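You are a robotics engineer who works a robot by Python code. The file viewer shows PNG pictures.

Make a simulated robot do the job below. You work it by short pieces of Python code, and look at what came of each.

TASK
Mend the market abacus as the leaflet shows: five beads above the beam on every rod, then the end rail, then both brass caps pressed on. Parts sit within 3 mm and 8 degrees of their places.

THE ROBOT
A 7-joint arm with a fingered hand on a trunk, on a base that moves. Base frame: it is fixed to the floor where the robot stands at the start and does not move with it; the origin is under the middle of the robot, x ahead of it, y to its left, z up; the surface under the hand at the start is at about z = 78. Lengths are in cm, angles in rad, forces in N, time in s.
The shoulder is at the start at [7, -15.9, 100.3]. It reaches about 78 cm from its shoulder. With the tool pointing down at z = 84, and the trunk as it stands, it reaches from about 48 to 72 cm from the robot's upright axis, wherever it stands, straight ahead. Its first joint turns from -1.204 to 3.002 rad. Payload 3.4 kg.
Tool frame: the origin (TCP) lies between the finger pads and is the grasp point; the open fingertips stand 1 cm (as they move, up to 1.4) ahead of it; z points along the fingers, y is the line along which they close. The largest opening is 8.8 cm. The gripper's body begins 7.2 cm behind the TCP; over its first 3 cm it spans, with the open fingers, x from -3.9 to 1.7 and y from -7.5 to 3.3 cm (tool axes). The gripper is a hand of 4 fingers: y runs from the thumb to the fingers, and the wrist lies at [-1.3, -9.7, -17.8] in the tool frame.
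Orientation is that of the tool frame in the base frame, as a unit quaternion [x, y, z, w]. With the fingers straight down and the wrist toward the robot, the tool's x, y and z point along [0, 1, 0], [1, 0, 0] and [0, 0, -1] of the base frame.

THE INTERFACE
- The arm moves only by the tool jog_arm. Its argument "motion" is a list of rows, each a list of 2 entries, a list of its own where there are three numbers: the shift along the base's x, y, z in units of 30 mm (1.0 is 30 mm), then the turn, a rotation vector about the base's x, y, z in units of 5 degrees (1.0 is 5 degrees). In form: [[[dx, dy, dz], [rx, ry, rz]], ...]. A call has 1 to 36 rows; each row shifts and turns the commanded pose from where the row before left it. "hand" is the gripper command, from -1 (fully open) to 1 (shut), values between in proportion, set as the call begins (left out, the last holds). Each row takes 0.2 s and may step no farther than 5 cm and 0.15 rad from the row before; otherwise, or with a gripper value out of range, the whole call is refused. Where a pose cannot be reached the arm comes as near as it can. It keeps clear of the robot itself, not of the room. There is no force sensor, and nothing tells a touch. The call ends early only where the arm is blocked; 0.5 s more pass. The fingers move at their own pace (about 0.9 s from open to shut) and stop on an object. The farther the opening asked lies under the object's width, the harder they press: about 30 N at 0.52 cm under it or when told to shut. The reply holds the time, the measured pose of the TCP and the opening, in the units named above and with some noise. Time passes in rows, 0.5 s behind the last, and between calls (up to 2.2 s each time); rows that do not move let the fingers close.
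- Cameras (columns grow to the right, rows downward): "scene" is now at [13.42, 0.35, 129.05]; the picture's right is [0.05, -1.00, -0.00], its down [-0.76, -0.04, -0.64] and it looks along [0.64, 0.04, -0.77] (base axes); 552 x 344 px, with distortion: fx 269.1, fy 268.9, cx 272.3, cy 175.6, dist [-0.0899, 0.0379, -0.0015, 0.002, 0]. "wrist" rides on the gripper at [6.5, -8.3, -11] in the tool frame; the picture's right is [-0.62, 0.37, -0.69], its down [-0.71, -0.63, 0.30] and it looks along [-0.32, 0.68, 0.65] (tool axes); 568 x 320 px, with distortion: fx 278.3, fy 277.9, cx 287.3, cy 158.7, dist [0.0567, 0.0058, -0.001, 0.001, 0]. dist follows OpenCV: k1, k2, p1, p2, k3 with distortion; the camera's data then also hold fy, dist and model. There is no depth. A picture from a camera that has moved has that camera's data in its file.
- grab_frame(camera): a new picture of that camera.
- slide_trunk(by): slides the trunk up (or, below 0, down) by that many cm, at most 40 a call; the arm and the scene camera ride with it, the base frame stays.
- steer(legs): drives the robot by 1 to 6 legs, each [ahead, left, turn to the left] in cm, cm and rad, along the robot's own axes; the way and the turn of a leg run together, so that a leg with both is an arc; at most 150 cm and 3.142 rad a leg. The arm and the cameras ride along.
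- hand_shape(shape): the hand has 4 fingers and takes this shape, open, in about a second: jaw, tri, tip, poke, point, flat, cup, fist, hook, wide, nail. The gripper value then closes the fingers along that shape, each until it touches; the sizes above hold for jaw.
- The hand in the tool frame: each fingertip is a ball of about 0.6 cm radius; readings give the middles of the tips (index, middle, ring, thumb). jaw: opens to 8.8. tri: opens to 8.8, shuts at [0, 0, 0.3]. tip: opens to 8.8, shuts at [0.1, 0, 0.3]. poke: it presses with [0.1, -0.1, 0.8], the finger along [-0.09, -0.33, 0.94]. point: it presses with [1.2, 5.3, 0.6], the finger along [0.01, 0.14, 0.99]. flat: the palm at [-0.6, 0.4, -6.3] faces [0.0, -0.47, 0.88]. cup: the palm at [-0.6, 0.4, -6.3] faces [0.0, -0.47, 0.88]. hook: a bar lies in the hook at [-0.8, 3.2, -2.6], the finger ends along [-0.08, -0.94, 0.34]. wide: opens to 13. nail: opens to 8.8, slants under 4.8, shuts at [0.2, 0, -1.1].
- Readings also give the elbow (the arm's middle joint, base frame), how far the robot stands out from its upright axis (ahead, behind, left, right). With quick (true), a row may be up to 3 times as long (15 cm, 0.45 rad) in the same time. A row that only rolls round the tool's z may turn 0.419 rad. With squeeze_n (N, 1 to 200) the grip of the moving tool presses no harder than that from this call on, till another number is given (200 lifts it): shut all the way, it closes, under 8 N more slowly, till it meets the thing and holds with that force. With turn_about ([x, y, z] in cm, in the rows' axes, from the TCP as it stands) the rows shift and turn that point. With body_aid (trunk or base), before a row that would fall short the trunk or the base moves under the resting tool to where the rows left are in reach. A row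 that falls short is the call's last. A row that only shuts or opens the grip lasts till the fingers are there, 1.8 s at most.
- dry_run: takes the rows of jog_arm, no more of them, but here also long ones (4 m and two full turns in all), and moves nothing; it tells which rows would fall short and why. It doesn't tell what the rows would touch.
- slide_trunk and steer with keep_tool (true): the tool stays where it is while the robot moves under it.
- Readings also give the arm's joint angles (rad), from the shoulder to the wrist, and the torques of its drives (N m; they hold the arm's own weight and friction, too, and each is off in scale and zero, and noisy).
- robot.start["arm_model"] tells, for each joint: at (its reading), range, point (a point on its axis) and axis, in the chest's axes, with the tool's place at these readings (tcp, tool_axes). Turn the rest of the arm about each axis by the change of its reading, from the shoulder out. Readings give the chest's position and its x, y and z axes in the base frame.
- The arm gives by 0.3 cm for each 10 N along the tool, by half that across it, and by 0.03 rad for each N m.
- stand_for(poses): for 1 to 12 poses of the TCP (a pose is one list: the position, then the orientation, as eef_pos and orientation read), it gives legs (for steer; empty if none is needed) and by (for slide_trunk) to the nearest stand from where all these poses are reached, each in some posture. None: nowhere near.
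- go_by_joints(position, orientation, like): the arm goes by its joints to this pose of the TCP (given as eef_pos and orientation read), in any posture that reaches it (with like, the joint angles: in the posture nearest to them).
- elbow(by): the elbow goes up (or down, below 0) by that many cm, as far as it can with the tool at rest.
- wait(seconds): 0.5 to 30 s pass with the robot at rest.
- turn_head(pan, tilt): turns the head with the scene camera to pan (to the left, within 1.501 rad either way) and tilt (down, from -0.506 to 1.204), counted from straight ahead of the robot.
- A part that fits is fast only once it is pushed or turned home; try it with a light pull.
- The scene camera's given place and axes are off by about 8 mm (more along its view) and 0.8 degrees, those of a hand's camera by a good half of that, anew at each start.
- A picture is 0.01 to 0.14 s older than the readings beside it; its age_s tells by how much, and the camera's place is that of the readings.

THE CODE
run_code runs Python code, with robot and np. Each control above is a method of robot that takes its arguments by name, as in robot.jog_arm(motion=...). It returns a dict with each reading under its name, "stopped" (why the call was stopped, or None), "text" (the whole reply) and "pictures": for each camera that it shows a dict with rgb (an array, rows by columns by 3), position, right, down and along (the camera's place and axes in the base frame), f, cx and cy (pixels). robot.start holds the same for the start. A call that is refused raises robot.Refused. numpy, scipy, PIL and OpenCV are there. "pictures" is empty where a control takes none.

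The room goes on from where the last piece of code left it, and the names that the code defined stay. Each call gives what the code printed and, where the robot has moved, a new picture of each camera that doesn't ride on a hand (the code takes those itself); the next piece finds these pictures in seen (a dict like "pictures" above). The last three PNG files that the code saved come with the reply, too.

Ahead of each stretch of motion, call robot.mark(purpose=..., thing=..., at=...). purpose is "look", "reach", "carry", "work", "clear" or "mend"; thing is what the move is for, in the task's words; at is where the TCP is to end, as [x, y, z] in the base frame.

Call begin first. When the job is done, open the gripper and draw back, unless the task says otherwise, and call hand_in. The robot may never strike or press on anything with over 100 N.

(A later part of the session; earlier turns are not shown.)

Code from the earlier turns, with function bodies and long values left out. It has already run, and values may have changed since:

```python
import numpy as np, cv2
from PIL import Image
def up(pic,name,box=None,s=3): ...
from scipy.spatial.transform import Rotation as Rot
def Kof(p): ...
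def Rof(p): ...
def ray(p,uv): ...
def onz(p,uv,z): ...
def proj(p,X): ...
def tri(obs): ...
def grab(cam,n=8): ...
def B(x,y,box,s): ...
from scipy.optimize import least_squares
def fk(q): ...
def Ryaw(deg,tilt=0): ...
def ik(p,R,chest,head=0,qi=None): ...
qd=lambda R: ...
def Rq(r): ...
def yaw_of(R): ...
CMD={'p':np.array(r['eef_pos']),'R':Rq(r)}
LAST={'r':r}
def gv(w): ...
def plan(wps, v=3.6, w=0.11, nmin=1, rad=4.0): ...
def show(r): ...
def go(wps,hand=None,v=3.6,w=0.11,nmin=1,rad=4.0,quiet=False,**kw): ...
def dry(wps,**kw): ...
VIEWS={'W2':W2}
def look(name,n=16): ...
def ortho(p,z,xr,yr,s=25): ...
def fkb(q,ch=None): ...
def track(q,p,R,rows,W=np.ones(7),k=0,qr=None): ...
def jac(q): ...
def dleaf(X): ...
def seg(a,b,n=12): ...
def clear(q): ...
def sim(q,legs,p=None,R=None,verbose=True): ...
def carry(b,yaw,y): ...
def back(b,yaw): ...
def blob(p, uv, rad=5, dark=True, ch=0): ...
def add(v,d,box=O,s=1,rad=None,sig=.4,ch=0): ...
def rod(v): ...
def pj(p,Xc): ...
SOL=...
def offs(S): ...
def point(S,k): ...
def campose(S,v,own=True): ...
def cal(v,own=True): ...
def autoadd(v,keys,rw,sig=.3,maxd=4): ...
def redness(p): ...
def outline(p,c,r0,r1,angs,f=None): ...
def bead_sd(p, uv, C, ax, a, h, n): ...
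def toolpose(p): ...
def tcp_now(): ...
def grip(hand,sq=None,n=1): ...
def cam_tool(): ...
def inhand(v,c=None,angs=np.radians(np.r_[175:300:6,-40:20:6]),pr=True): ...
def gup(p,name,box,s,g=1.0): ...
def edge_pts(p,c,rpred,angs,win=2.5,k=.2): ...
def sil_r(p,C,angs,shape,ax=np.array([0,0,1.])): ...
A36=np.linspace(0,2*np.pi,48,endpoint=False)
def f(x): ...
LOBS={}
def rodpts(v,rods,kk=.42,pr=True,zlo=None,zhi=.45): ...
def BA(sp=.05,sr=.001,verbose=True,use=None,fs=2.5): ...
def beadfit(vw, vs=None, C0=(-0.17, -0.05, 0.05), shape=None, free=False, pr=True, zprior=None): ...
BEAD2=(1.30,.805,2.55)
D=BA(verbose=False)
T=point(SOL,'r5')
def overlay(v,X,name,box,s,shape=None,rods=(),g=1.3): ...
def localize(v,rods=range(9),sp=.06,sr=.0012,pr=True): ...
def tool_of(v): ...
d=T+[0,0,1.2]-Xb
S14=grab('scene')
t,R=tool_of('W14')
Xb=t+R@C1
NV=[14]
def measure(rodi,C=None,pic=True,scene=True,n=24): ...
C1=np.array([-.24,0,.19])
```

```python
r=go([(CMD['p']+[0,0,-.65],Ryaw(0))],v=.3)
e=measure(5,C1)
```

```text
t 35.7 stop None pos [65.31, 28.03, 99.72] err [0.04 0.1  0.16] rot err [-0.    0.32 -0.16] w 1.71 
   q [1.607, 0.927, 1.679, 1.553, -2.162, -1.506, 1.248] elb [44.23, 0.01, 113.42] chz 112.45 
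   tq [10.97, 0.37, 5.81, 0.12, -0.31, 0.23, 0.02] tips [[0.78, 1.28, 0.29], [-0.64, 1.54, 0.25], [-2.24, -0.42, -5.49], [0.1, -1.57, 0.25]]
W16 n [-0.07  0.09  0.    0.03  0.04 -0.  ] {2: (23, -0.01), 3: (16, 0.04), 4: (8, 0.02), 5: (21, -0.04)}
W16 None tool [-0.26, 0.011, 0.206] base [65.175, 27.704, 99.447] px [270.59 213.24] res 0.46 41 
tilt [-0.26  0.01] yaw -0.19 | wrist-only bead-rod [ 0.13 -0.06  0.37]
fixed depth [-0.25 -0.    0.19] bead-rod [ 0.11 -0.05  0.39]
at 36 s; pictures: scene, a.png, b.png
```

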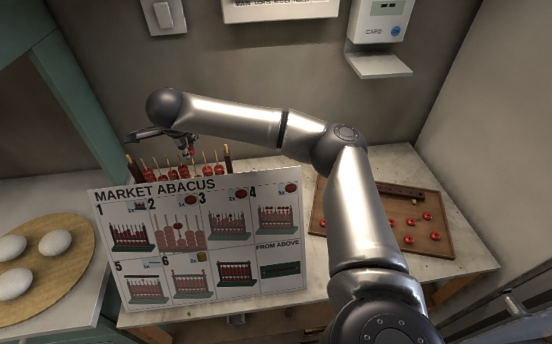

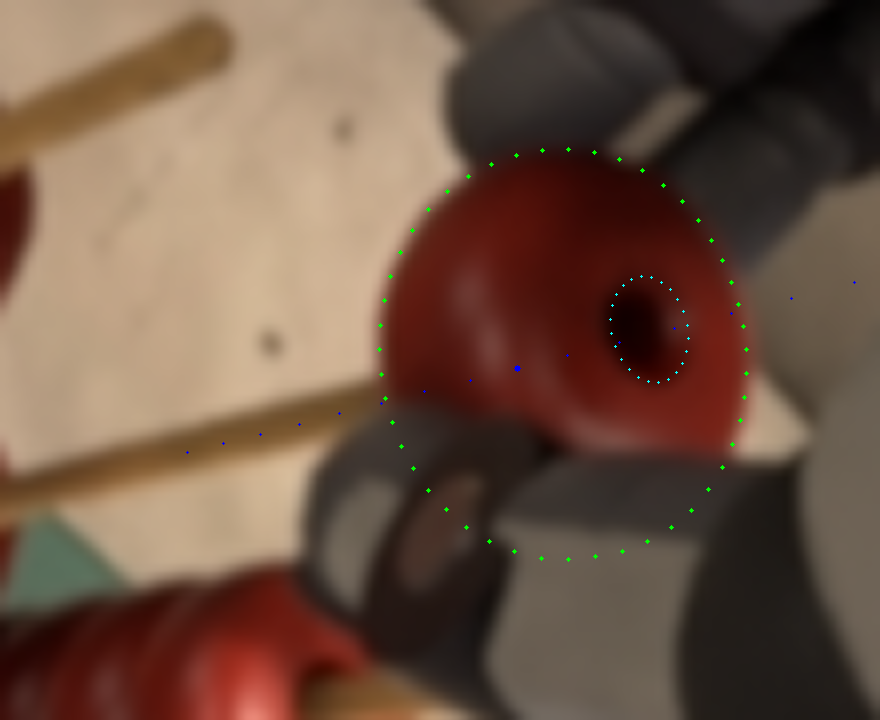

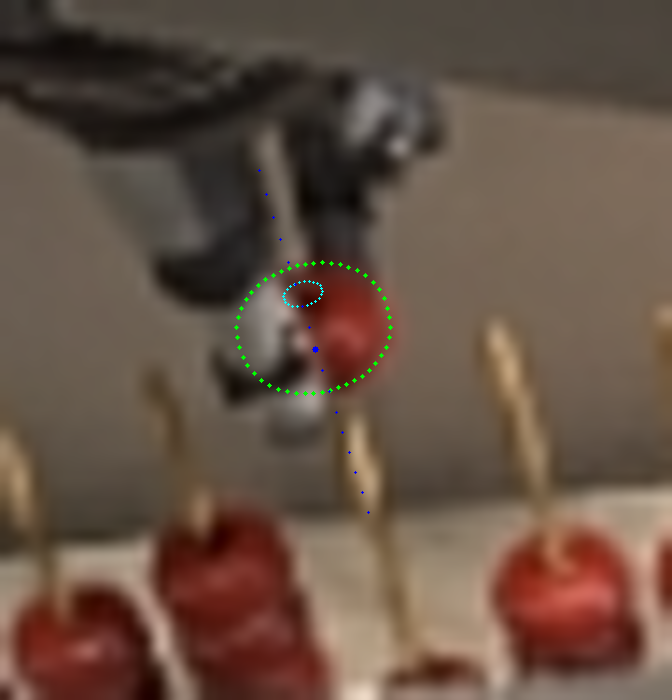

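```python
r=go([(CMD['p']+[-.1,.04,-1.6],Ryaw(0))],v=.5)
e=measure(5,C1)
```

```text
t 37.4 stop None pos [65.27, 28.21, 98.04] err [0.1  0.24 0.08] rot err [-0.    0.32 -0.16] w 1.72 
   q [1.587, 0.93, 1.656, 1.562, -2.176, -1.477, 1.274] elb [44.4, 0.09, 113.46] chz 112.45 
   tq [10.92, 0.39, 6.09, 0.46, -0.24, 0.27, -0.01] tips [[0.67, 1.14, 0.3], [-0.64, 1.54, 0.25], [-2.24, -0.42, -5.49], [-0.1, -1.59, 0.12]]
W17 n [-0.02  0.12  0.    0.01  0.02  0.  ] {2: (24, -0.03), 3: (16, 0.05), 4: (8, 0.02), 5: (14, -0.04)}
W17 None tool [-0.294, -0.01, 0.136] base [65.078, 27.767, 97.85] px [271.73 213.76] res 0.42 41 
tilt [-0.29  0.03] yaw -0.16 | wrist-only bead-rod [ 0.03  0.   -1.23]
fixed depth [-0.3   0.    0.15] bead-rod [ 0.04 -0.01 -1.24]
at 37 s; pictures: scene, a.png, b.png
```

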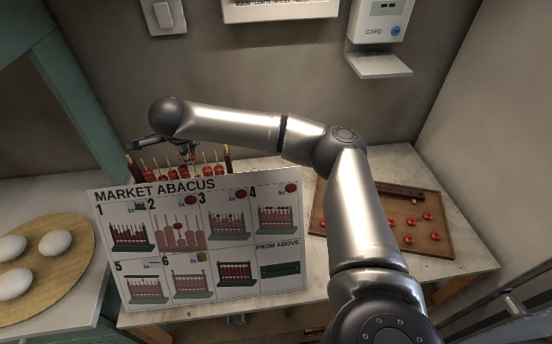

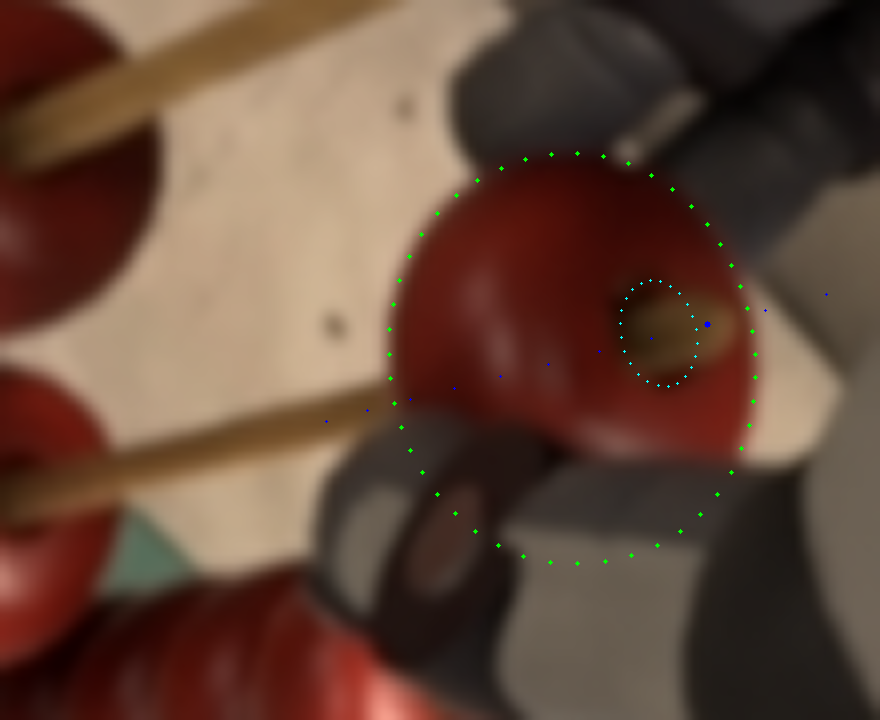

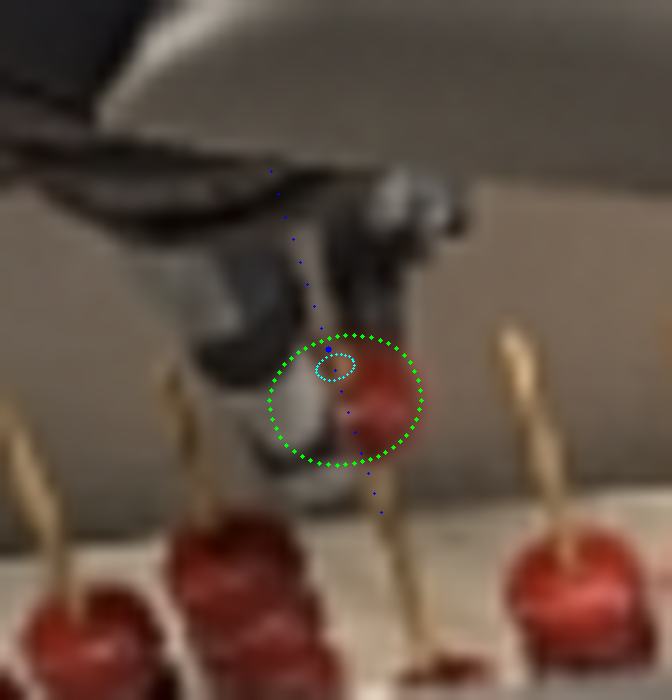

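```python
robot.mark(purpose='clear',thing='first bead on rod 5',at=(CMD['p']+[0,0,5]).tolist())
r=grip(gv(3.8))
r=go([(CMD['p']+[0,-.5,5.5],Ryaw(0))],v=2.5)
look('W18',8);up(VIEWS['W18'],'a.png',None,2)
def carry(b,yaw,y): return [((b[0]+1,b[1]+.5,92),Ryaw(yaw*.85)),((62.5,-4,104),Ryaw(yaw*.3)),((65,14,105),Ryaw(0)),((65,y,104),Ryaw(0))]
def back(b,yaw,z=80): return [((65,14,105),Ryaw(0)),((62.5,-4,104),Ryaw(yaw*.3)),((b[0]+1,b[1]+.5,92),Ryaw(yaw*.85)),((b[0],b[1],z),Ryaw(yaw))]
qn=np.array(r['joint angles'])
for i,yaws in [(3,[-20,0,20]),(4,[-20,0,20]),(5,[-20,0,20]),(6,[0,20,40]),(7,[-20,0,20]),(1,[40,60]),(0,[18])]:
    for yaw in yaws:
        print(i,yaw);b=SOL['b%d'%i];sim(qn,[back(b,yaw),carry(b,yaw,36.7)+[((65,36.7,98),Ryaw(0))]])
```

```text
t 38.8 stop None pos [65.27, 28.23, 98.03] err [0.1  0.26 0.07] rot err [-0.    0.32 -0.16] w 3.72 
   q [1.587, 0.93, 1.656, 1.562, -2.176, -1.477, 1.274] elb [44.4, 0.09, 113.46] chz 112.45 
   tq [11.38, 0.15, 5.96, 0.27, -0.29, 0.15, -0.03] tips [[0.82, 2.58, 0.42], [-0.77, 2.46, 0.39], [-2.19, -0.6, -4.69], [0.04, -2.6, 0.32]]
t 40.1 stop None pos [65.41, 27.47, 103.67] err [0.24 0.   0.21] rot err [-0.    0.32 -0.16] w 3.75 
   q [1.689, 0.923, 1.695, 1.531, -2.114, -1.569, 1.19] elb [44.37, 0.27, 114.92] chz 112.25 
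   tq [11.86, -0.23, 5.82, -0.23, -0.21, 0.09, -0.07] tips [[0.82, 2.58, 0.42], [-0.77, 2.46, 0.39], [-2.19, -0.6, -4.69], [0.04, -2.6, 0.32]]
3 -20
  -> [ 49.14 -22.67  80.  ] -20 q [ 1.84  2.52  1.08  1.92 -2.3  -0.8   0.68] elb [ 11.2 -21.5 105.2] clr [8.01 7.82 8.18 6.31 8.36] lim 0.04 err 0.00 dq 0.11
  -> [65.  36.7 98. ] 0 q [ 1.57  0.63  1.69  1.28 -2.22 -1.49  1.28] elb [ 44.46   8.33 112.64] clr [5.02 4.7  5.43 4.56 8.37] lim 0.04 err 0.00 dq 0.11
3 0
  -> [ 49.14 -22.67  80.  ] 0 q [ 1.88  2.54  1.11  1.81 -1.89 -0.72  0.  ] elb [ 10.98 -21.26 104.51] clr [8.01 7.82 8.24 6.88 8.38] lim 0.02 err 0.00 dq 0.11
  -> [65.  36.7 98. ] 0 q [ 1.57  0.63  1.68  1.28 -2.22 -1.49  1.28] elb [ 44.46   8.33 112.68] clr [5.05 4.73 5.43 4.56 8.37] lim 0.02 err 0.00 dq 0.11
3 20
  -> [ 49.14 -22.67  80.  ] 20 q [ 1.97  2.52  1.14  1.66 -1.54 -0.86 -0.63] elb [ 12.23 -21.02 103.04] clr [8.01 7.82 8.32 7.48 8.41] lim 0.05 err 0.00 dq 0.14
  -> [65.  36.7 98. ] 0 q [ 1.56  0.63  1.71  1.28 -2.24 -1.5   1.27] elb [ 44.46   8.37 112.37] clr [4.81 4.49 5.43 4.56 8.37] lim 0.05 err 0.00 dq 0.14
4 -20
  -> [ 48.32 -28.56  80.  ] -20 q [ 1.9   2.56  1.14  1.74 -2.11 -0.77  0.37] elb [ 10.61 -21.04 104.07] clr [8.02 7.82 8.17 7.09 8.34] lim 0.0 err 0.00 dq 0.11
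  -> [65.  36.7 98. ] 0 q [ 1.57  0.63  1.68  1.28 -2.22 -1.49  1.28] elb [ 44.46   8.32 112.72] clr [5.08 4.76 5.43 4.56 8.35] lim 0.01 err 0.00 dq 0.12
4 0
  -> [ 48.32 -28.56  80.  ] 0 q [ 1.97  2.56  1.18  1.61 -1.72 -0.8  -0.31] elb [ 11.16 -20.76 102.87] clr [8.02 7.82 8.24 7.46 8.35] lim 0.01 err 0.00 dq 0.12
  -> [65.  36.7 98. ] 0 q [ 1.57  0.63  1.69  1.28 -2.23 -1.49  1.28] elb [ 44.46   8.34 112.58] clr [4.97 4.65 5.43 4.56 8.37] lim 0.01 err 0.00 dq 0.12
4 20
  -> [ 48.32 -28.56  80.  ] 20 q [ 2.04  2.5   1.21  1.43 -1.46 -0.99 -0.86] elb [ 13.3  -20.75 101.94] clr [8.02 7.82 8.33 7.68 8.39] lim 0.07 err 0.00 dq 0.15
  -> [65.  36.7 98. ] 0 q [ 1.55  0.63  1.72  1.28 -2.24 -1.5   1.27] elb [ 44.46   8.38 112.26] clr [4.73 4.4  5.43 4.56 8.37] lim 0.07 err 0.00 dq 0.15
5 -20
  -> [ 49.24 -34.11  80.  ] -20 q [ 1.95  2.49  1.18  1.48 -1.92 -0.76  0.09] elb [ 12.95 -21.3  103.56] clr [8.   7.82 8.2  7.55 8.4 ] lim 0.08 err 0.00 dq 0.10
  -> [65.  36.7 98. ] 0 q [ 1.57  0.63  1.68  1.28 -2.22 -1.49  1.28] elb [ 44.46   8.32 112.71] clr [5.07 4.75 5.43 4.56 8.35] lim 0.08 err 0.00 dq 0.12
5 0
  -> [ 49.24 -34.11  80.  ] 0 q [ 2.05  2.46  1.23  1.31 -1.59 -0.88 -0.56] elb [ 14.33 -20.98 102.23] clr [8.   7.82 8.26 7.72 8.42] lim 0.1 err 0.00 dq 0.12
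  -> [65.  36.7 98. ] 0 q [ 1.56  0.63  1.7   1.28 -2.23 -1.5   1.27] elb [ 44.46   8.36 112.45] clr [4.87 4.55 5.43 4.56 8.37] lim 0.11 err 0.00 dq 0.13
5 20
  -> [ 49.24 -34.11  80.  ] 20 q [ 2.12  2.36  1.24  1.08 -1.38 -1.1  -1.08] elb [ 17.45 -21.01 102.11] clr [8.   7.82 8.33 7.92 8.44] lim 0.2 err 0.00 dq 0.15
  -> [65.  36.7 98. ] 0 q [ 1.55  0.63  1.73  1.28 -2.25 -1.51  1.27] elb [ 44.45   8.4  112.15] clr [4.65 4.32 5.43 4.56 8.37] lim 0.2 err 0.00 dq 0.15
6 0
  -> [ 43.26 -25.15  80.  ] 0 q [ 1.87  2.57  1.58  1.49 -1.21 -1.18 -0.51] elb [ 10.25 -21.47 105.9 ] clr [8.02 7.82 8.22 7.17 8.33] lim 0.0 err 15.06 dq 0.62
  -> [65.  36.7 98. ] 0 q [ 1.88  0.59  1.18  1.28 -1.91 -1.28  1.39] elb [ 43.69   8.63 118.69] clr [10.54  7.44  5.43  4.56  8.36] lim 0.0 err 0.00 dq 2.22
6 20
  -> [ 43.26 -25.15  80.  ] 20 q [ 1.33  2.45  1.07  1.71 -0.66 -0.45 -1.18] elb [ 12.4  -22.44 115.63] clr [8.02 7.82 8.31 7.55 8.37] lim 0.02 err 0.00 dq 0.87
  -> [65.  36.7 98. ] 0 q [ 0.3   2.54  2.38  2.22  2.52 -0.77  3.  ] elb [ 23.22 -11.56 133.9 ] clr [26.3   3.04 -1.54  6.53  2.7 ] lim 0.0 err 35.76 dq 2.53
6 40
  -> [ 43.26 -25.15  80.  ] 40 q [ 0.04  2.02  1.36  1.54  1.05 -0.96 -2.57] elb [ 31.5  -16.56 122.01] clr [8.02 7.82 8.43 7.9  8.42] lim 0.02 err 0.00 dq 2.83
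  -> [65.  36.7 98. ] 0 q [ 0.07  2.54  2.45  2.13  2.51 -0.19  0.33] elb [ 27.37  -8.35 134.45] clr [25.88  6.91  2.4   5.24  4.2 ] lim 0.02 err 33.32 dq 3.25
7 -20
  -> [ 42.96 -32.78  80.  ] -20 q [-0.33  2.53  0.75  1.8   0.32  0.84 -0.19] elb [ 31.09  -5.98 133.63] clr [8.01 7.82 8.18 7.33 8.36] lim 0.03 err 62.08 dq 2.09
  -> [65.  36.7 98. ] 0 q [ 0.86  1.07  2.2   1.64 -1.48 -0.35 -3.  ] elb [ 40.74  -6.02 103.46] clr [ 7.05 -4.89 -2.85  7.39  2.39] lim 0.0 err 0.07 dq 3.14
7 0
  -> [ 42.96 -32.78  80.  ] 0 q [ 2.84  2.55  1.78  1.25 -2.34 -1.77 -1.01] elb [ 21.56 -13.29  91.72] clr [8.01 7.82 8.24 7.63 8.37] lim 0.01 err 0.02 dq 0.76
  -> [65.  36.7 98. ] 0 q [ 2.12  0.44  0.71  1.28 -1.57 -1.03  1.44] elb [ 41.39  10.95 124.09] clr [16.4   7.44  5.43  4.56  8.37] lim 0.0 err 0.00 dq 0.21
7 20
  -> [ 42.96 -32.78  80.  ] 20 q [ 0.97  2.18  0.94  1.35  0.4  -0.67 -1.97] elb [ 20.91 -21.81 118.87] clr [8.01 7.82 8.33 7.83 8.4 ] lim 0.03 err 0.00 dq 1.86
  -> [65.  36.7 98. ] 0 q [ 0.97  2.53  2.29  2.35  2.64  0.86 -2.71] elb [ 13.62 -19.22 126.  ] clr [27.48  7.44  4.54  6.63  6.5 ] lim 0.02 err 37.92 dq 1.51
1 40
  -> [ 48.15 -11.49  80.  ] 40 q [ 1.87  2.46  1.05  1.92 -1.51 -0.81 -0.69] elb [ 13.2  -21.74 104.91] clr [8.02 7.82 8.28 7.14 8.41] lim 0.1 err 0.00 dq 0.16
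  -> [65.  36.7 98. ] 0 q [ 1.55  0.63  1.71  1.28 -2.24 -1.5   1.27] elb [ 44.46   8.37 112.32] clr [4.77 4.45 5.43 4.56 8.37] lim 0.1 err 0.00 dq 0.16
1 60
  -> [ 48.15 -11.49  80.  ] 60 q [ 1.93  2.37  1.05  1.77 -1.29 -1.02 -1.13] elb [ 15.85 -21.85 104.58] clr [8.02 7.82 8.54 7.81 8.47] lim 0.18 err 0.00 dq 0.20
  -> [65.  36.7 98. ] 0 q [ 1.54  0.62  1.74  1.28 -2.26 -1.51  1.26] elb [ 44.45   8.42 112.02] clr [4.55 4.22 5.43 4.56 8.37] lim 0.18 err 0.00 dq 0.19
0 18
  -> [52.33 -4.62 80.  ] 18 q [ 1.66  2.17  1.02  2.09 -2.22 -0.59  0.55] elb [ 20.36 -22.54 109.56] clr [8.01 7.82 4.57 1.93 6.16] lim 0.33 err 0.00 dq 0.12
  -> [65.  36.7 98. ] 0 q [ 1.57  0.63  1.69  1.28 -2.23 -1.49  1.28] elb [ 44.46   8.34 112.56] clr [4.96 4.64 4.54 1.98 6.13] lim 0.33 err 0.00 dq 0.12
at 40 s; pictures: scene, a.png
```

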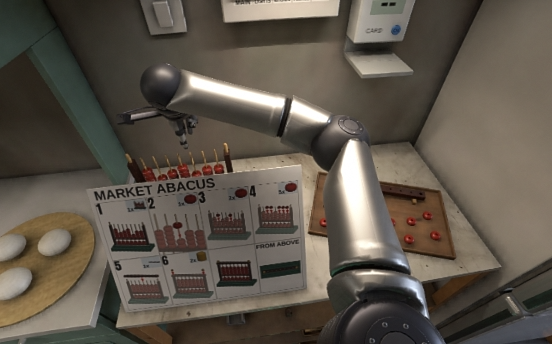

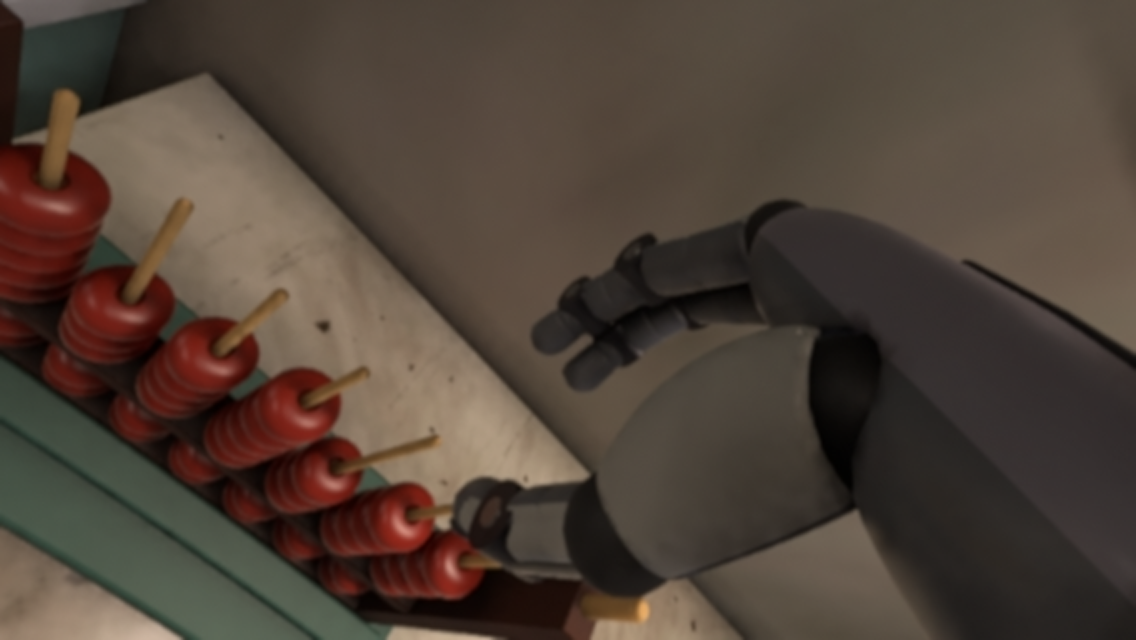

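```python
for i,yaws in [(6,[-80,-60,-45,-30]),(7,[-80,-60,-45,-30])]:
    for yaw in yaws:
        print(i,yaw);b=SOL['b%d'%i];sim(qn,[back(b,yaw),carry(b,yaw,33.7)+[((65,33.7,98),Ryaw(0))]])
def swivel(q,dz):
    q=q.copy();P0,RR0,pts=fkb(q);z0=pts[3][2]
    for i in range(200):
        n=np.linalg.svd(jac(q))[2][-1];g=fkb(q+1e-3*n)[2][3][2]-fkb(q)[2][3][2];rem=z0+dz-fkb(q)[2][3][2]
        if abs(rem)<.15: break
        q=q+.02*n*np.sign(g)*np.sign(rem)
        P,RR,_=fkb(q);q=q+np.linalg.pinv(jac(q))@np.r_[P0-P,Rot.from_matrix(RR0@RR.T).as_rotvec()]
    return q
qe=swivel(qn,5);print('elbow +5',qe)
for i,yaws in [(3,[-20]),(4,[-20]),(5,[-20]),(6,[-60,-45]),(7,[-60,-45]),(1,[45]),(0,[18])]:
    for yaw in yaws:
        print(i,yaw);b=SOL['b%d'%i];sim(qe,[back(b,yaw),carry(b,yaw,36.7)+[((65,36.7,98),Ryaw(0))]])
```

```text
6 -80
  -> [ 43.26 -25.15  80.  ] -80 q [ 1.76  2.43  1.03  2.04 -2.54 -1.43  1.87] elb [ 13.23 -22.25 107.06] clr [8.03 7.82 8.03 5.74 8.31] lim 0.07 err 0.00 dq 0.13
  -> [65.  33.7 98. ] 0 q [ 1.57  0.74  1.68  1.39 -2.21 -1.49  1.29] elb [ 44.64   5.26 112.7 ] clr [4.96 4.75 5.43 4.56 8.34] lim 0.07 err 0.00 dq 0.13
6 -60
  -> [ 43.26 -25.15  80.  ] -60 q [ 0.93  2.26  1.24  2.08 -2.54 -0.81  2.17] elb [ 19.83 -21.35 121.03] clr [8.02 7.82 8.07 5.84 8.32] lim 0.02 err 0.00 dq 0.95
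  -> [65.  33.7 98. ] 0 q [ 1.22  0.62  2.25  1.39 -2.57 -1.69  1.08] elb [ 43.77   7.37 105.75] clr [ 1.38 -0.26  5.43  4.56  8.35] lim 0.0 err 0.00 dq 0.54
6 -45
  -> [ 43.26 -25.15  80.  ] -45 q [ 0.26  2.2   1.47  2.07  0.04  0.51 -0.3 ] elb [ 27.87 -16.59 126.02] clr [8.02 7.82 8.1  6.01 8.32] lim 0.06 err 0.00 dq 1.89
  -> [65.  33.7 98. ] 0 q [ 1.58  0.74  1.66  1.39  0.94  1.49 -1.85] elb [ 44.63   5.23 112.88] clr [5.1  4.89 4.52 4.56 6.33] lim 0.06 err 0.00 dq 1.58
6 -30
  -> [ 43.26 -25.15  80.  ] -30 q [ 0.64  2.27  1.24  2.03 -0.12  0.38 -0.61] elb [ 22.15 -19.54 124.49] clr [8.02 7.82 8.13 6.42 8.32] lim 0.02 err 0.00 dq 1.62
  -> [65.  33.7 98. ] 0 q [-0.96  2.48  2.47  0.56 -2.69  1.85 -2.76] elb [ 42.45   1.31 122.51] clr [11.94 11.7  13.27 16.65  8.15] lim 0.0 err 31.94 dq 4.90
7 -80
  -> [ 42.96 -32.78  80.  ] -80 q [ 1.85  2.51  1.1   1.81 -2.53 -1.3   1.6 ] elb [ 11.71 -21.63 105.33] clr [8.02 7.82 8.05 7.14 8.33] lim 0.02 err 0.00 dq 0.11
  -> [65.  33.7 98. ] 0 q [ 1.58  0.74  1.67  1.39 -2.21 -1.49  1.29] elb [ 44.64   5.25 112.74] clr [4.99 4.77 5.43 4.56 8.37] lim 0.02 err 0.00 dq 0.11
7 -60
  -> [ 42.96 -32.78  80.  ] -60 q [ 0.86  2.25  1.18  1.84 -2.47 -0.55  2.09] elb [ 20.44 -21.04 121.69] clr [8.02 7.82 8.08 6.94 8.34] lim 0.02 err 0.00 dq 1.36
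  -> [65.  33.7 98. ] 0 q [ 1.22  0.62  2.25  1.39 -2.57 -1.69  1.08] elb [ 43.76   7.38 105.72] clr [ 1.37 -0.28  5.43  4.56  8.37] lim 0.01 err 0.00 dq 0.55
7 -45
  -> [ 42.96 -32.78  80.  ] -45 q [-0.25  2.11  1.56  1.81 -0.71  0.47  0.69] elb [ 34.1  -13.46 123.92] clr [8.01 7.82 8.12 7.03 8.34] lim 0.0 err 0.00 dq 1.02
  -> [65.  33.7 98. ] 0 q [ 1.89  2.55  1.55  1.07  0.02 -1.23 -1.37] elb [ 10.8  -21.46 105.37] clr [24.67 25.49 26.64 20.7  28.91] lim 0.02 err 72.92 dq 2.37
7 -30
  -> [ 42.96 -32.78  80.  ] -30 q [ 1.75  2.53  1.57  1.68 -1.96 -1.17 -0.05] elb [ 10.87 -22.09 108.43] clr [8.01 7.82 8.15 7.28 8.35] lim 0.04 err 13.59 dq 0.56
  -> [65.  33.7 98. ] 0 q [ 1.65  0.74  1.56  1.39 -2.14 -1.45  1.32] elb [ 44.58   5.16 114.06] clr [6.09 5.8  5.43 4.56 8.37] lim 0.0 err 0.00 dq 0.41
elbow +5 [ 2.02  0.9   1.23  1.53 -1.91 -1.39  1.27]
3 -20
  -> [ 49.14 -22.67  80.  ] -20 q [ 1.72  2.47  1.08  1.92 -2.3  -0.72  0.78] elb [ 12.08 -22.23 107.89] clr [12.56 11.38  8.18  6.31  8.36] lim 0.07 err 0.00 dq 0.62
  -> [65.  36.7 98. ] 0 q [ 1.48  0.61  1.84  1.28 -2.32 -1.55  1.23] elb [ 44.39   8.63 110.84] clr [3.73 3.3  5.43 4.56 8.37] lim 0.08 err 0.00 dq 0.12
4 -20
  -> [ 48.32 -28.56  80.  ] -20 q [ 1.48  2.4   1.1   1.74 -2.04 -0.46  0.66] elb [ 13.74 -22.8  112.69] clr [12.57 11.38  8.17  7.09  8.34] lim 0.05 err 0.00 dq 0.90
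  -> [65.  36.7 98. ] 0 q [ 1.28  0.53  2.2   1.28 -2.58 -1.66  1.09] elb [ 43.59  10.14 106.57] clr [1.95 0.28 5.43 4.56 8.35] lim 0.08 err 0.00 dq 0.15
5 -20
  -> [ 49.24 -34.11  80.  ] -20 q [ 1.97  2.49  1.19  1.48 -1.93 -0.77  0.08] elb [ 12.93 -21.17 103.18] clr [12.55 11.38  8.2   7.55  8.4 ] lim 0.03 err 0.00 dq 0.36
  -> [65.  36.7 98. ] 0 q [ 1.59  0.63  1.66  1.28 -2.2  -1.48  1.29] elb [ 44.46   8.3  112.99] clr [5.3  4.97 5.43 4.56 8.35] lim 0.07 err 0.00 dq 0.12
6 -60
  -> [ 43.26 -25.15  80.  ] -60 q [ 1.49  2.44  1.07  2.08 -2.55 -1.05  1.75] elb [ 12.51 -22.65 112.57] clr [12.57 11.4   8.07  5.84  8.32] lim 0.01 err 0.00 dq 0.85
  -> [65.  36.7 98. ] 0 q [ 1.35  0.57  2.05  1.28 -2.47 -1.62  1.15] elb [ 44.02   9.39 108.26] clr [2.43 1.41 5.43 4.56 8.33] lim 0.01 err 0.00 dq 0.13
6 -45
  -> [ 43.26 -25.15  80.  ] -45 q [ 1.06  2.35  1.15  2.07 -2.65 -0.66  1.92] elb [ 16.55 -21.86 120.04] clr [12.57 11.39  8.1   6.01  8.32] lim 0.0 err 0.00 dq 0.92
  -> [65.  36.7 98. ] 0 q [ 0.65  2.51  1.55  1.13 -1.9  -0.74 -3.  ] elb [ 17.46 -17.49 128.93] clr [23.2  20.4  20.4  15.57 24.51] lim 0.0 err 102.87 dq 4.00
7 -60
  -> [ 42.96 -32.78  80.  ] -60 q [ 1.2   2.36  1.11  1.84 -2.41 -0.7   1.77] elb [ 15.59 -22.41 117.69] clr [12.56 11.4   8.08  6.94  8.34] lim 0.01 err 0.00 dq 1.26
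  -> [65.  36.7 98. ] 0 q [ 1.26  0.52  2.23  1.28 -2.61 -1.67  1.07] elb [ 43.46  10.36 106.15] clr [1.85 0.02 5.43 4.56 8.37] lim 0.01 err 0.00 dq 0.37
7 -45
  -> [ 42.96 -32.78  80.  ] -45 q [-0.67  2.13  1.75  1.81 -0.79  0.62  0.99] elb [ 38.14 -10.12 121.78] clr [12.56 11.39  8.12  7.03  8.34] lim 0.02 err 0.00 dq 1.50
  -> [65.  36.7 98. ] 0 q [ 1.26  0.52  2.22  1.28 -2.6  -1.67  1.08] elb [ 43.51  10.27 106.31] clr [1.88 0.12 5.43 4.56 8.37] lim 0.01 err 0.00 dq 1.59
1 45
  -> [ 48.15 -11.49  80.  ] 45 q [ 2.02  2.5   1.05  1.88 -1.53 -0.97 -0.81] elb [ 13.16 -20.76 102.  ] clr [12.56 11.39  8.36  7.29  8.43] lim 0.06 err 0.00 dq 0.29
  -> [65.  36.7 98. ] 0 q [ 1.66  0.63  1.55  1.28 -2.14 -1.44  1.32] elb [ 44.4    8.21 114.3 ] clr [6.4  6.   5.43 4.56 8.37] lim 0.07 err 0.00 dq 0.16
0 18
  -> [52.33 -4.62 80.  ] 18 q [ 2.16  2.41  0.86  2.09 -2.21 -0.91  0.21] elb [ 16.44 -20.04  99.89] clr [12.56  7.91  4.57  1.93  6.16] lim 0.15 err 0.00 dq 0.12
  -> [65.  36.7 98. ] 0 q [ 1.87  0.6   1.19  1.28 -1.91 -1.28  1.39] elb [ 43.73   8.59 118.54] clr [10.39  7.44  4.54  1.98  6.13] lim 0.16 err 0.00 dq 0.12
at 40 s; pictures: none, as the robot has not moved
```

```python
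AF=np.radians(np.r_[0:360:7.5])
def freefit(v,C0=(0,.1,.2)):
    ct=cam_tool();C=np.array(C0,float)
    for it in range(3):
        c,rr=sil_r(ct,C,AF,BEAD2);pts,gs=edge_pts(VIEWS[v],c,rr,AF,win=[6,3,2][it]);pts=pts[gs>5]
        C=least_squares(lambda x:bead_sd(ct,pts,x,np.array([0,0,1.]),*BEAD2)/.02,C,loss='soft_l1').x
    h=blob(VIEWS[v],proj(ct,C-[0,0,.635])[0],7.5)
    t,R=tool_of(v);zt=t[2]-(SOL['bz'][0]);H=onz(ct,h,zt)[0]
    print(v,'size fit',C,'| by height',H+[0,0,.635],'tcp z %.2f'%t[2]);return C,H+[0,0,.635]
freefit('W6');freefit('W9')
ZG=79.5
def fetch(i,yaw,z=None):
    b=SOL['b%d'%i]-.05*Ryaw(yaw)[:2,1];z=ZG if z is None else z
    wps=back(b,yaw,z)
    if CMD['p'][1]<20: wps=wps[1:]
    wps=wps[:-1]+[((b[0],b[1],84.5),Ryaw(yaw)),wps[-1]]
    sim(np.array(LAST['r']['joint angles']),[wps])
    robot.mark(purpose='reach',thing='next bead',at=[b[0],b[1],z])
    r=go(wps,rad=8,hand=gv(3.8));NV[0]+=1;v='W%d'%NV[0];look(v,16);freefit(v);up(VIEWS[v],'a.png',(180,110,380,310),4);return r
r=fetch(3,-20)
```

```text
W6 size fit [-0.17  0.54  0.88] | by height [0.07 0.19 0.37] tcp z 79.97
W9 size fit [-0.04  0.33  0.48] | by height [ 0.25 -0.05 -0.05] tcp z 79.55
  -> [ 49.1  -22.65  79.5 ] -20 q [ 1.86  2.53  1.06  1.91 -2.31 -0.79  0.68] elb [ 11.21 -21.43 104.92] clr [8.02 7.82 8.16 6.33 8.34] lim 0.03 err 0.00 dq 0.12
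t 45.8 stop None pos [49.14, -22.57, 79.7] err [0.04 0.08 0.2 ] rot err [ 0.13 -0.19  0.3 ] w 3.75 
   q [1.637, 2.44, 1.079, 1.927, -2.309, -0.658, 0.862] elb [12.76, -22.45, 109.25] chz 112.04 
   tq [-3.42, -1.14, 5.08, 0.67, 0.08, 0.29, -0.04] tips [[0.82, 2.58, 0.42], [-0.74, 2.53, 0.3], [-2.19, -0.6, -4.69], [0.04, -2.6, 0.32]]
W18 size fit [-0.16  0.43  0.47] | by height [ 0.09  0.1  -0.01] tcp z 79.58
at 46 s; pictures: scene, a.png
```

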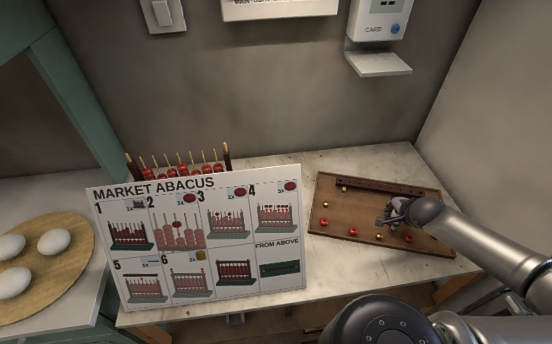

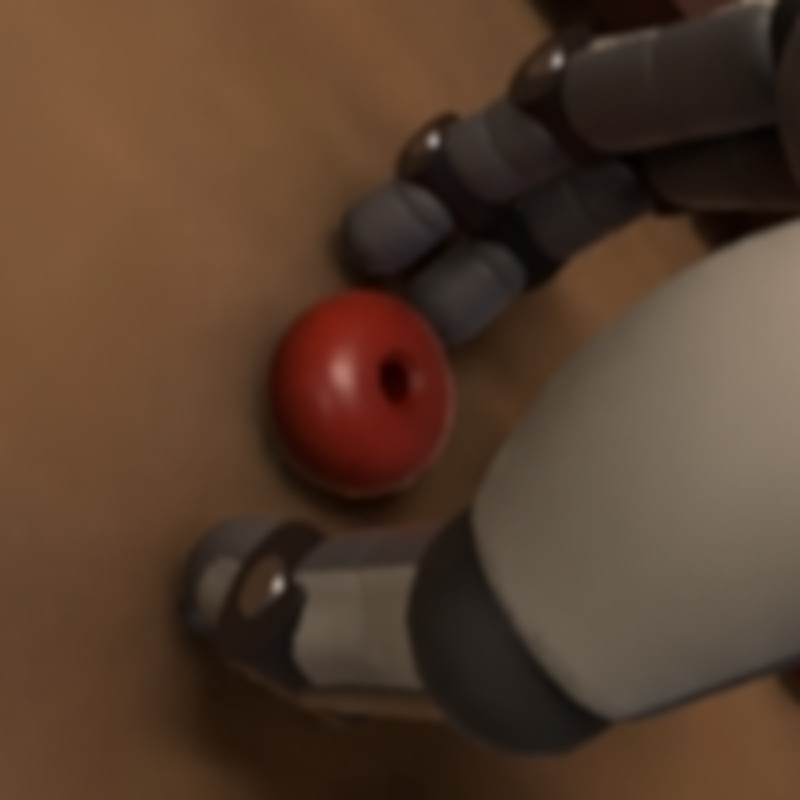

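```python
def take(y,yaw):
    r=grip(1,8)
    robot.mark(purpose='carry',thing='bead to its rod',at=[65.1,y,101.5])
    r=go([(CMD['p']+[.1,0,3],CMD['R'])],v=1.2)
    NV[0]+=1;v='W%d'%NV[0];look(v,16);up(VIEWS[v],'a.png',(180,110,380,310),4)
    if r['width']>1: beadfit(v)
    return r
def cwps(i,zc=1.9,C=(-.22,0,.18)):
    T=point(SOL,'r%d'%i);b=CMD['p'];yaw=yaw_of(CMD['R']);tg=T+[0,0,zc]-Ryaw(0)@np.array(C)
    return [((b[0]+1,b[1]+.5,92),Ryaw(yaw*.85)),((62.5,-4,104),Ryaw(yaw*.3)),((65,14,105),Ryaw(0)),((tg[0],tg[1]-.5,104),Ryaw(0)),(tg,Ryaw(0))]
r=take(36.7,-20)
qn=np.array(r['joint angles']);sim(qn,[cwps(2)+[((65,36.7,98),Ryaw(0))]])
for dz in [-4,-7]: 
    qe=swivel(qn,dz);print(dz,qe);sim(qe,[cwps(2)+[((65,36.7,98),Ryaw(0))]])
```

```text
t 46.7 stop None pos [49.15, -22.54, 79.74] err [0.05 0.11 0.24] rot err [ 0.13 -0.19  0.3 ] w 2.0 
   q [1.635, 2.438, 1.08, 1.927, -2.306, -0.658, 0.86] elb [12.76, -22.45, 109.25] chz 112.04 
   tq [-4.32, -1.01, 4.93, 0.54, 0.07, 0.11, -0.07] tips [[0.68, 1.46, 0.36], [-0.71, 1.52, 0.32], [-2.19, -0.6, -4.69], [0.03, -1.86, 0.3]]
t 48.1 stop None pos [49.12, -22.63, 82.59] err [-0.08  0.02  0.09] rot err [ 0.13 -0.19  0.3 ] w 1.77 
   q [1.569, 2.463, 1.187, 1.976, -2.218, -0.698, 0.822] elb [11.94, -22.3, 111.12] chz 112.04 
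   tq [-4.2, -0.32, 5.9, 0.51, -0.06, 0.33, -0.01] tips [[0.79, 1.17, 0.38], [-0.7, 1.31, 0.28], [-2.07, -0.51, -5.33], [0.05, -1.84, 0.23]]
W19 None tool [-0.229, 0.027, 0.409] base [48.975, -23.091, 82.129] px [267.82 213.28] res 0.46 43 
  -> [65.  36.7 98. ] 0 q [ 1.41  0.6   1.95  1.28 -2.4  -1.59  1.19] elb [ 44.24   8.97 109.52] clr [2.96 2.3  5.43 4.56 8.37] lim 0.1 err 0.00 dq 0.12
-4 [ 1.76  2.53  1.17  1.98 -2.23 -0.83  0.68]
  -> [65.  36.7 98. ] 0 q [ 1.55  0.63  1.72  1.28 -2.25 -1.51  1.27] elb [ 44.45   8.39 112.21] clr [4.69 4.36 5.43 4.56 8.37] lim 0.05 err 0.00 dq 0.12
-7 [ 1.89  2.57  1.17  1.98 -2.25 -0.91  0.59]
  -> [65.  36.7 98. ] 0 q [ 1.63  0.63  1.58  1.28 -2.16 -1.45  1.31] elb [ 44.43   8.23 113.9 ] clr [6.05 5.68 5.43 4.56 8.37] lim 0.01 err 0.00 dq 0.12
at 48 s; pictures: scene, a.png
```

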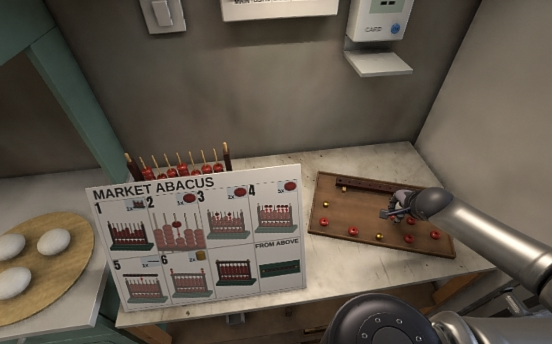

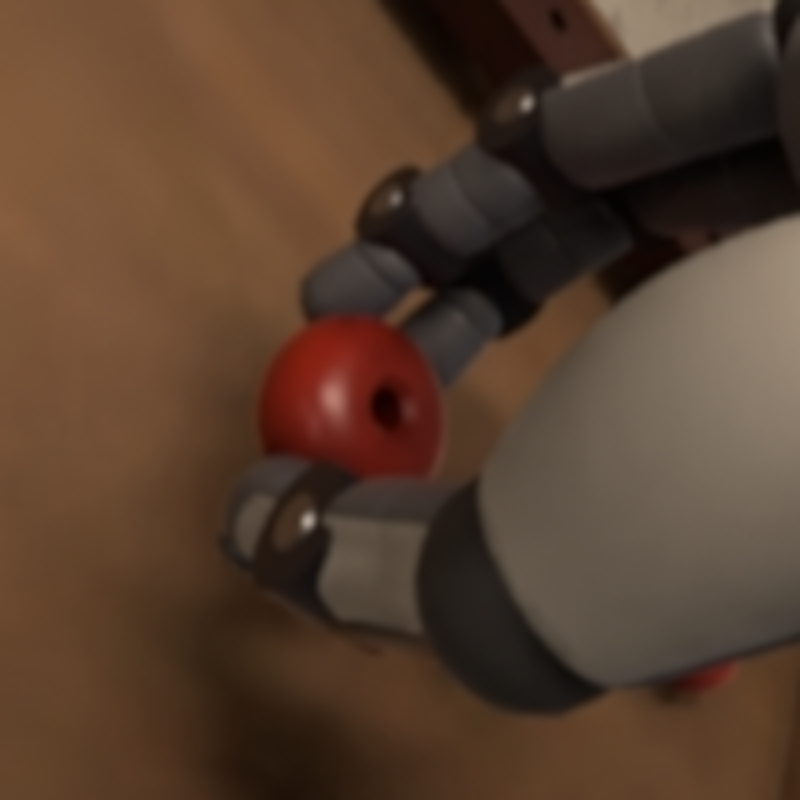

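```python
r=go(cwps(2,2.0),rad=8)
print('clear',clear(np.array(r['joint angles'])))
e=measure(2);beadfit('W%d'%NV[0],'S%d'%NV[0])
up(VIEWS['W%d'%NV[0]],'c.png',None,2)
```

```text
t 53.9 stop None pos [65.27, 37.02, 101.06] err [ 0.01  0.07 -0.2 ] rot err [-0.08 -0.24  0.16] w 1.77 
   q [1.484, 0.579, 1.944, 1.251, -2.367, -1.625, 1.162] elb [44.22, 9.76, 111.01] chz 112.41 
   tq [12.77, 0.9, 4.94, 1.37, -0.21, 0.09, 0.03] tips [[0.8, 1.15, 0.24], [-0.7, 1.31, 0.28], [-2.09, -0.43, -5.52], [0.11, -1.73, 0.21]]
clear [4.07 4.3  7.39 6.97 9.11]
W20 n [-0.04 -0.14 -0.   -0.05  0.02 -0.02] {1: (8, -0.01), 2: (23, -0.02), 5: (12, 0.01)}
W20 None tool [-0.17, -0.105, 0.235] base [64.974, 36.704, 100.769] px [268.2 213.9] res 0.41 41 
tilt [ 0.11 -0.14] yaw 0.03 | wrist-only bead-rod [-0.28 -0.03  1.69]
W20 S20 tool [-0.055, -0.302, -0.012] base [64.775, 36.82, 101.016] px [268.28 214.59] res 0.85 42 [ 7.6 -0.  -0.3 -1.   0.2 -0.1 -0.3 -0.5 -1.  -1.5 -1.  -0.3 -0.3 -1.8 -3.1]
at 54 s; pictures: scene, a.png, b.png, c.png
```

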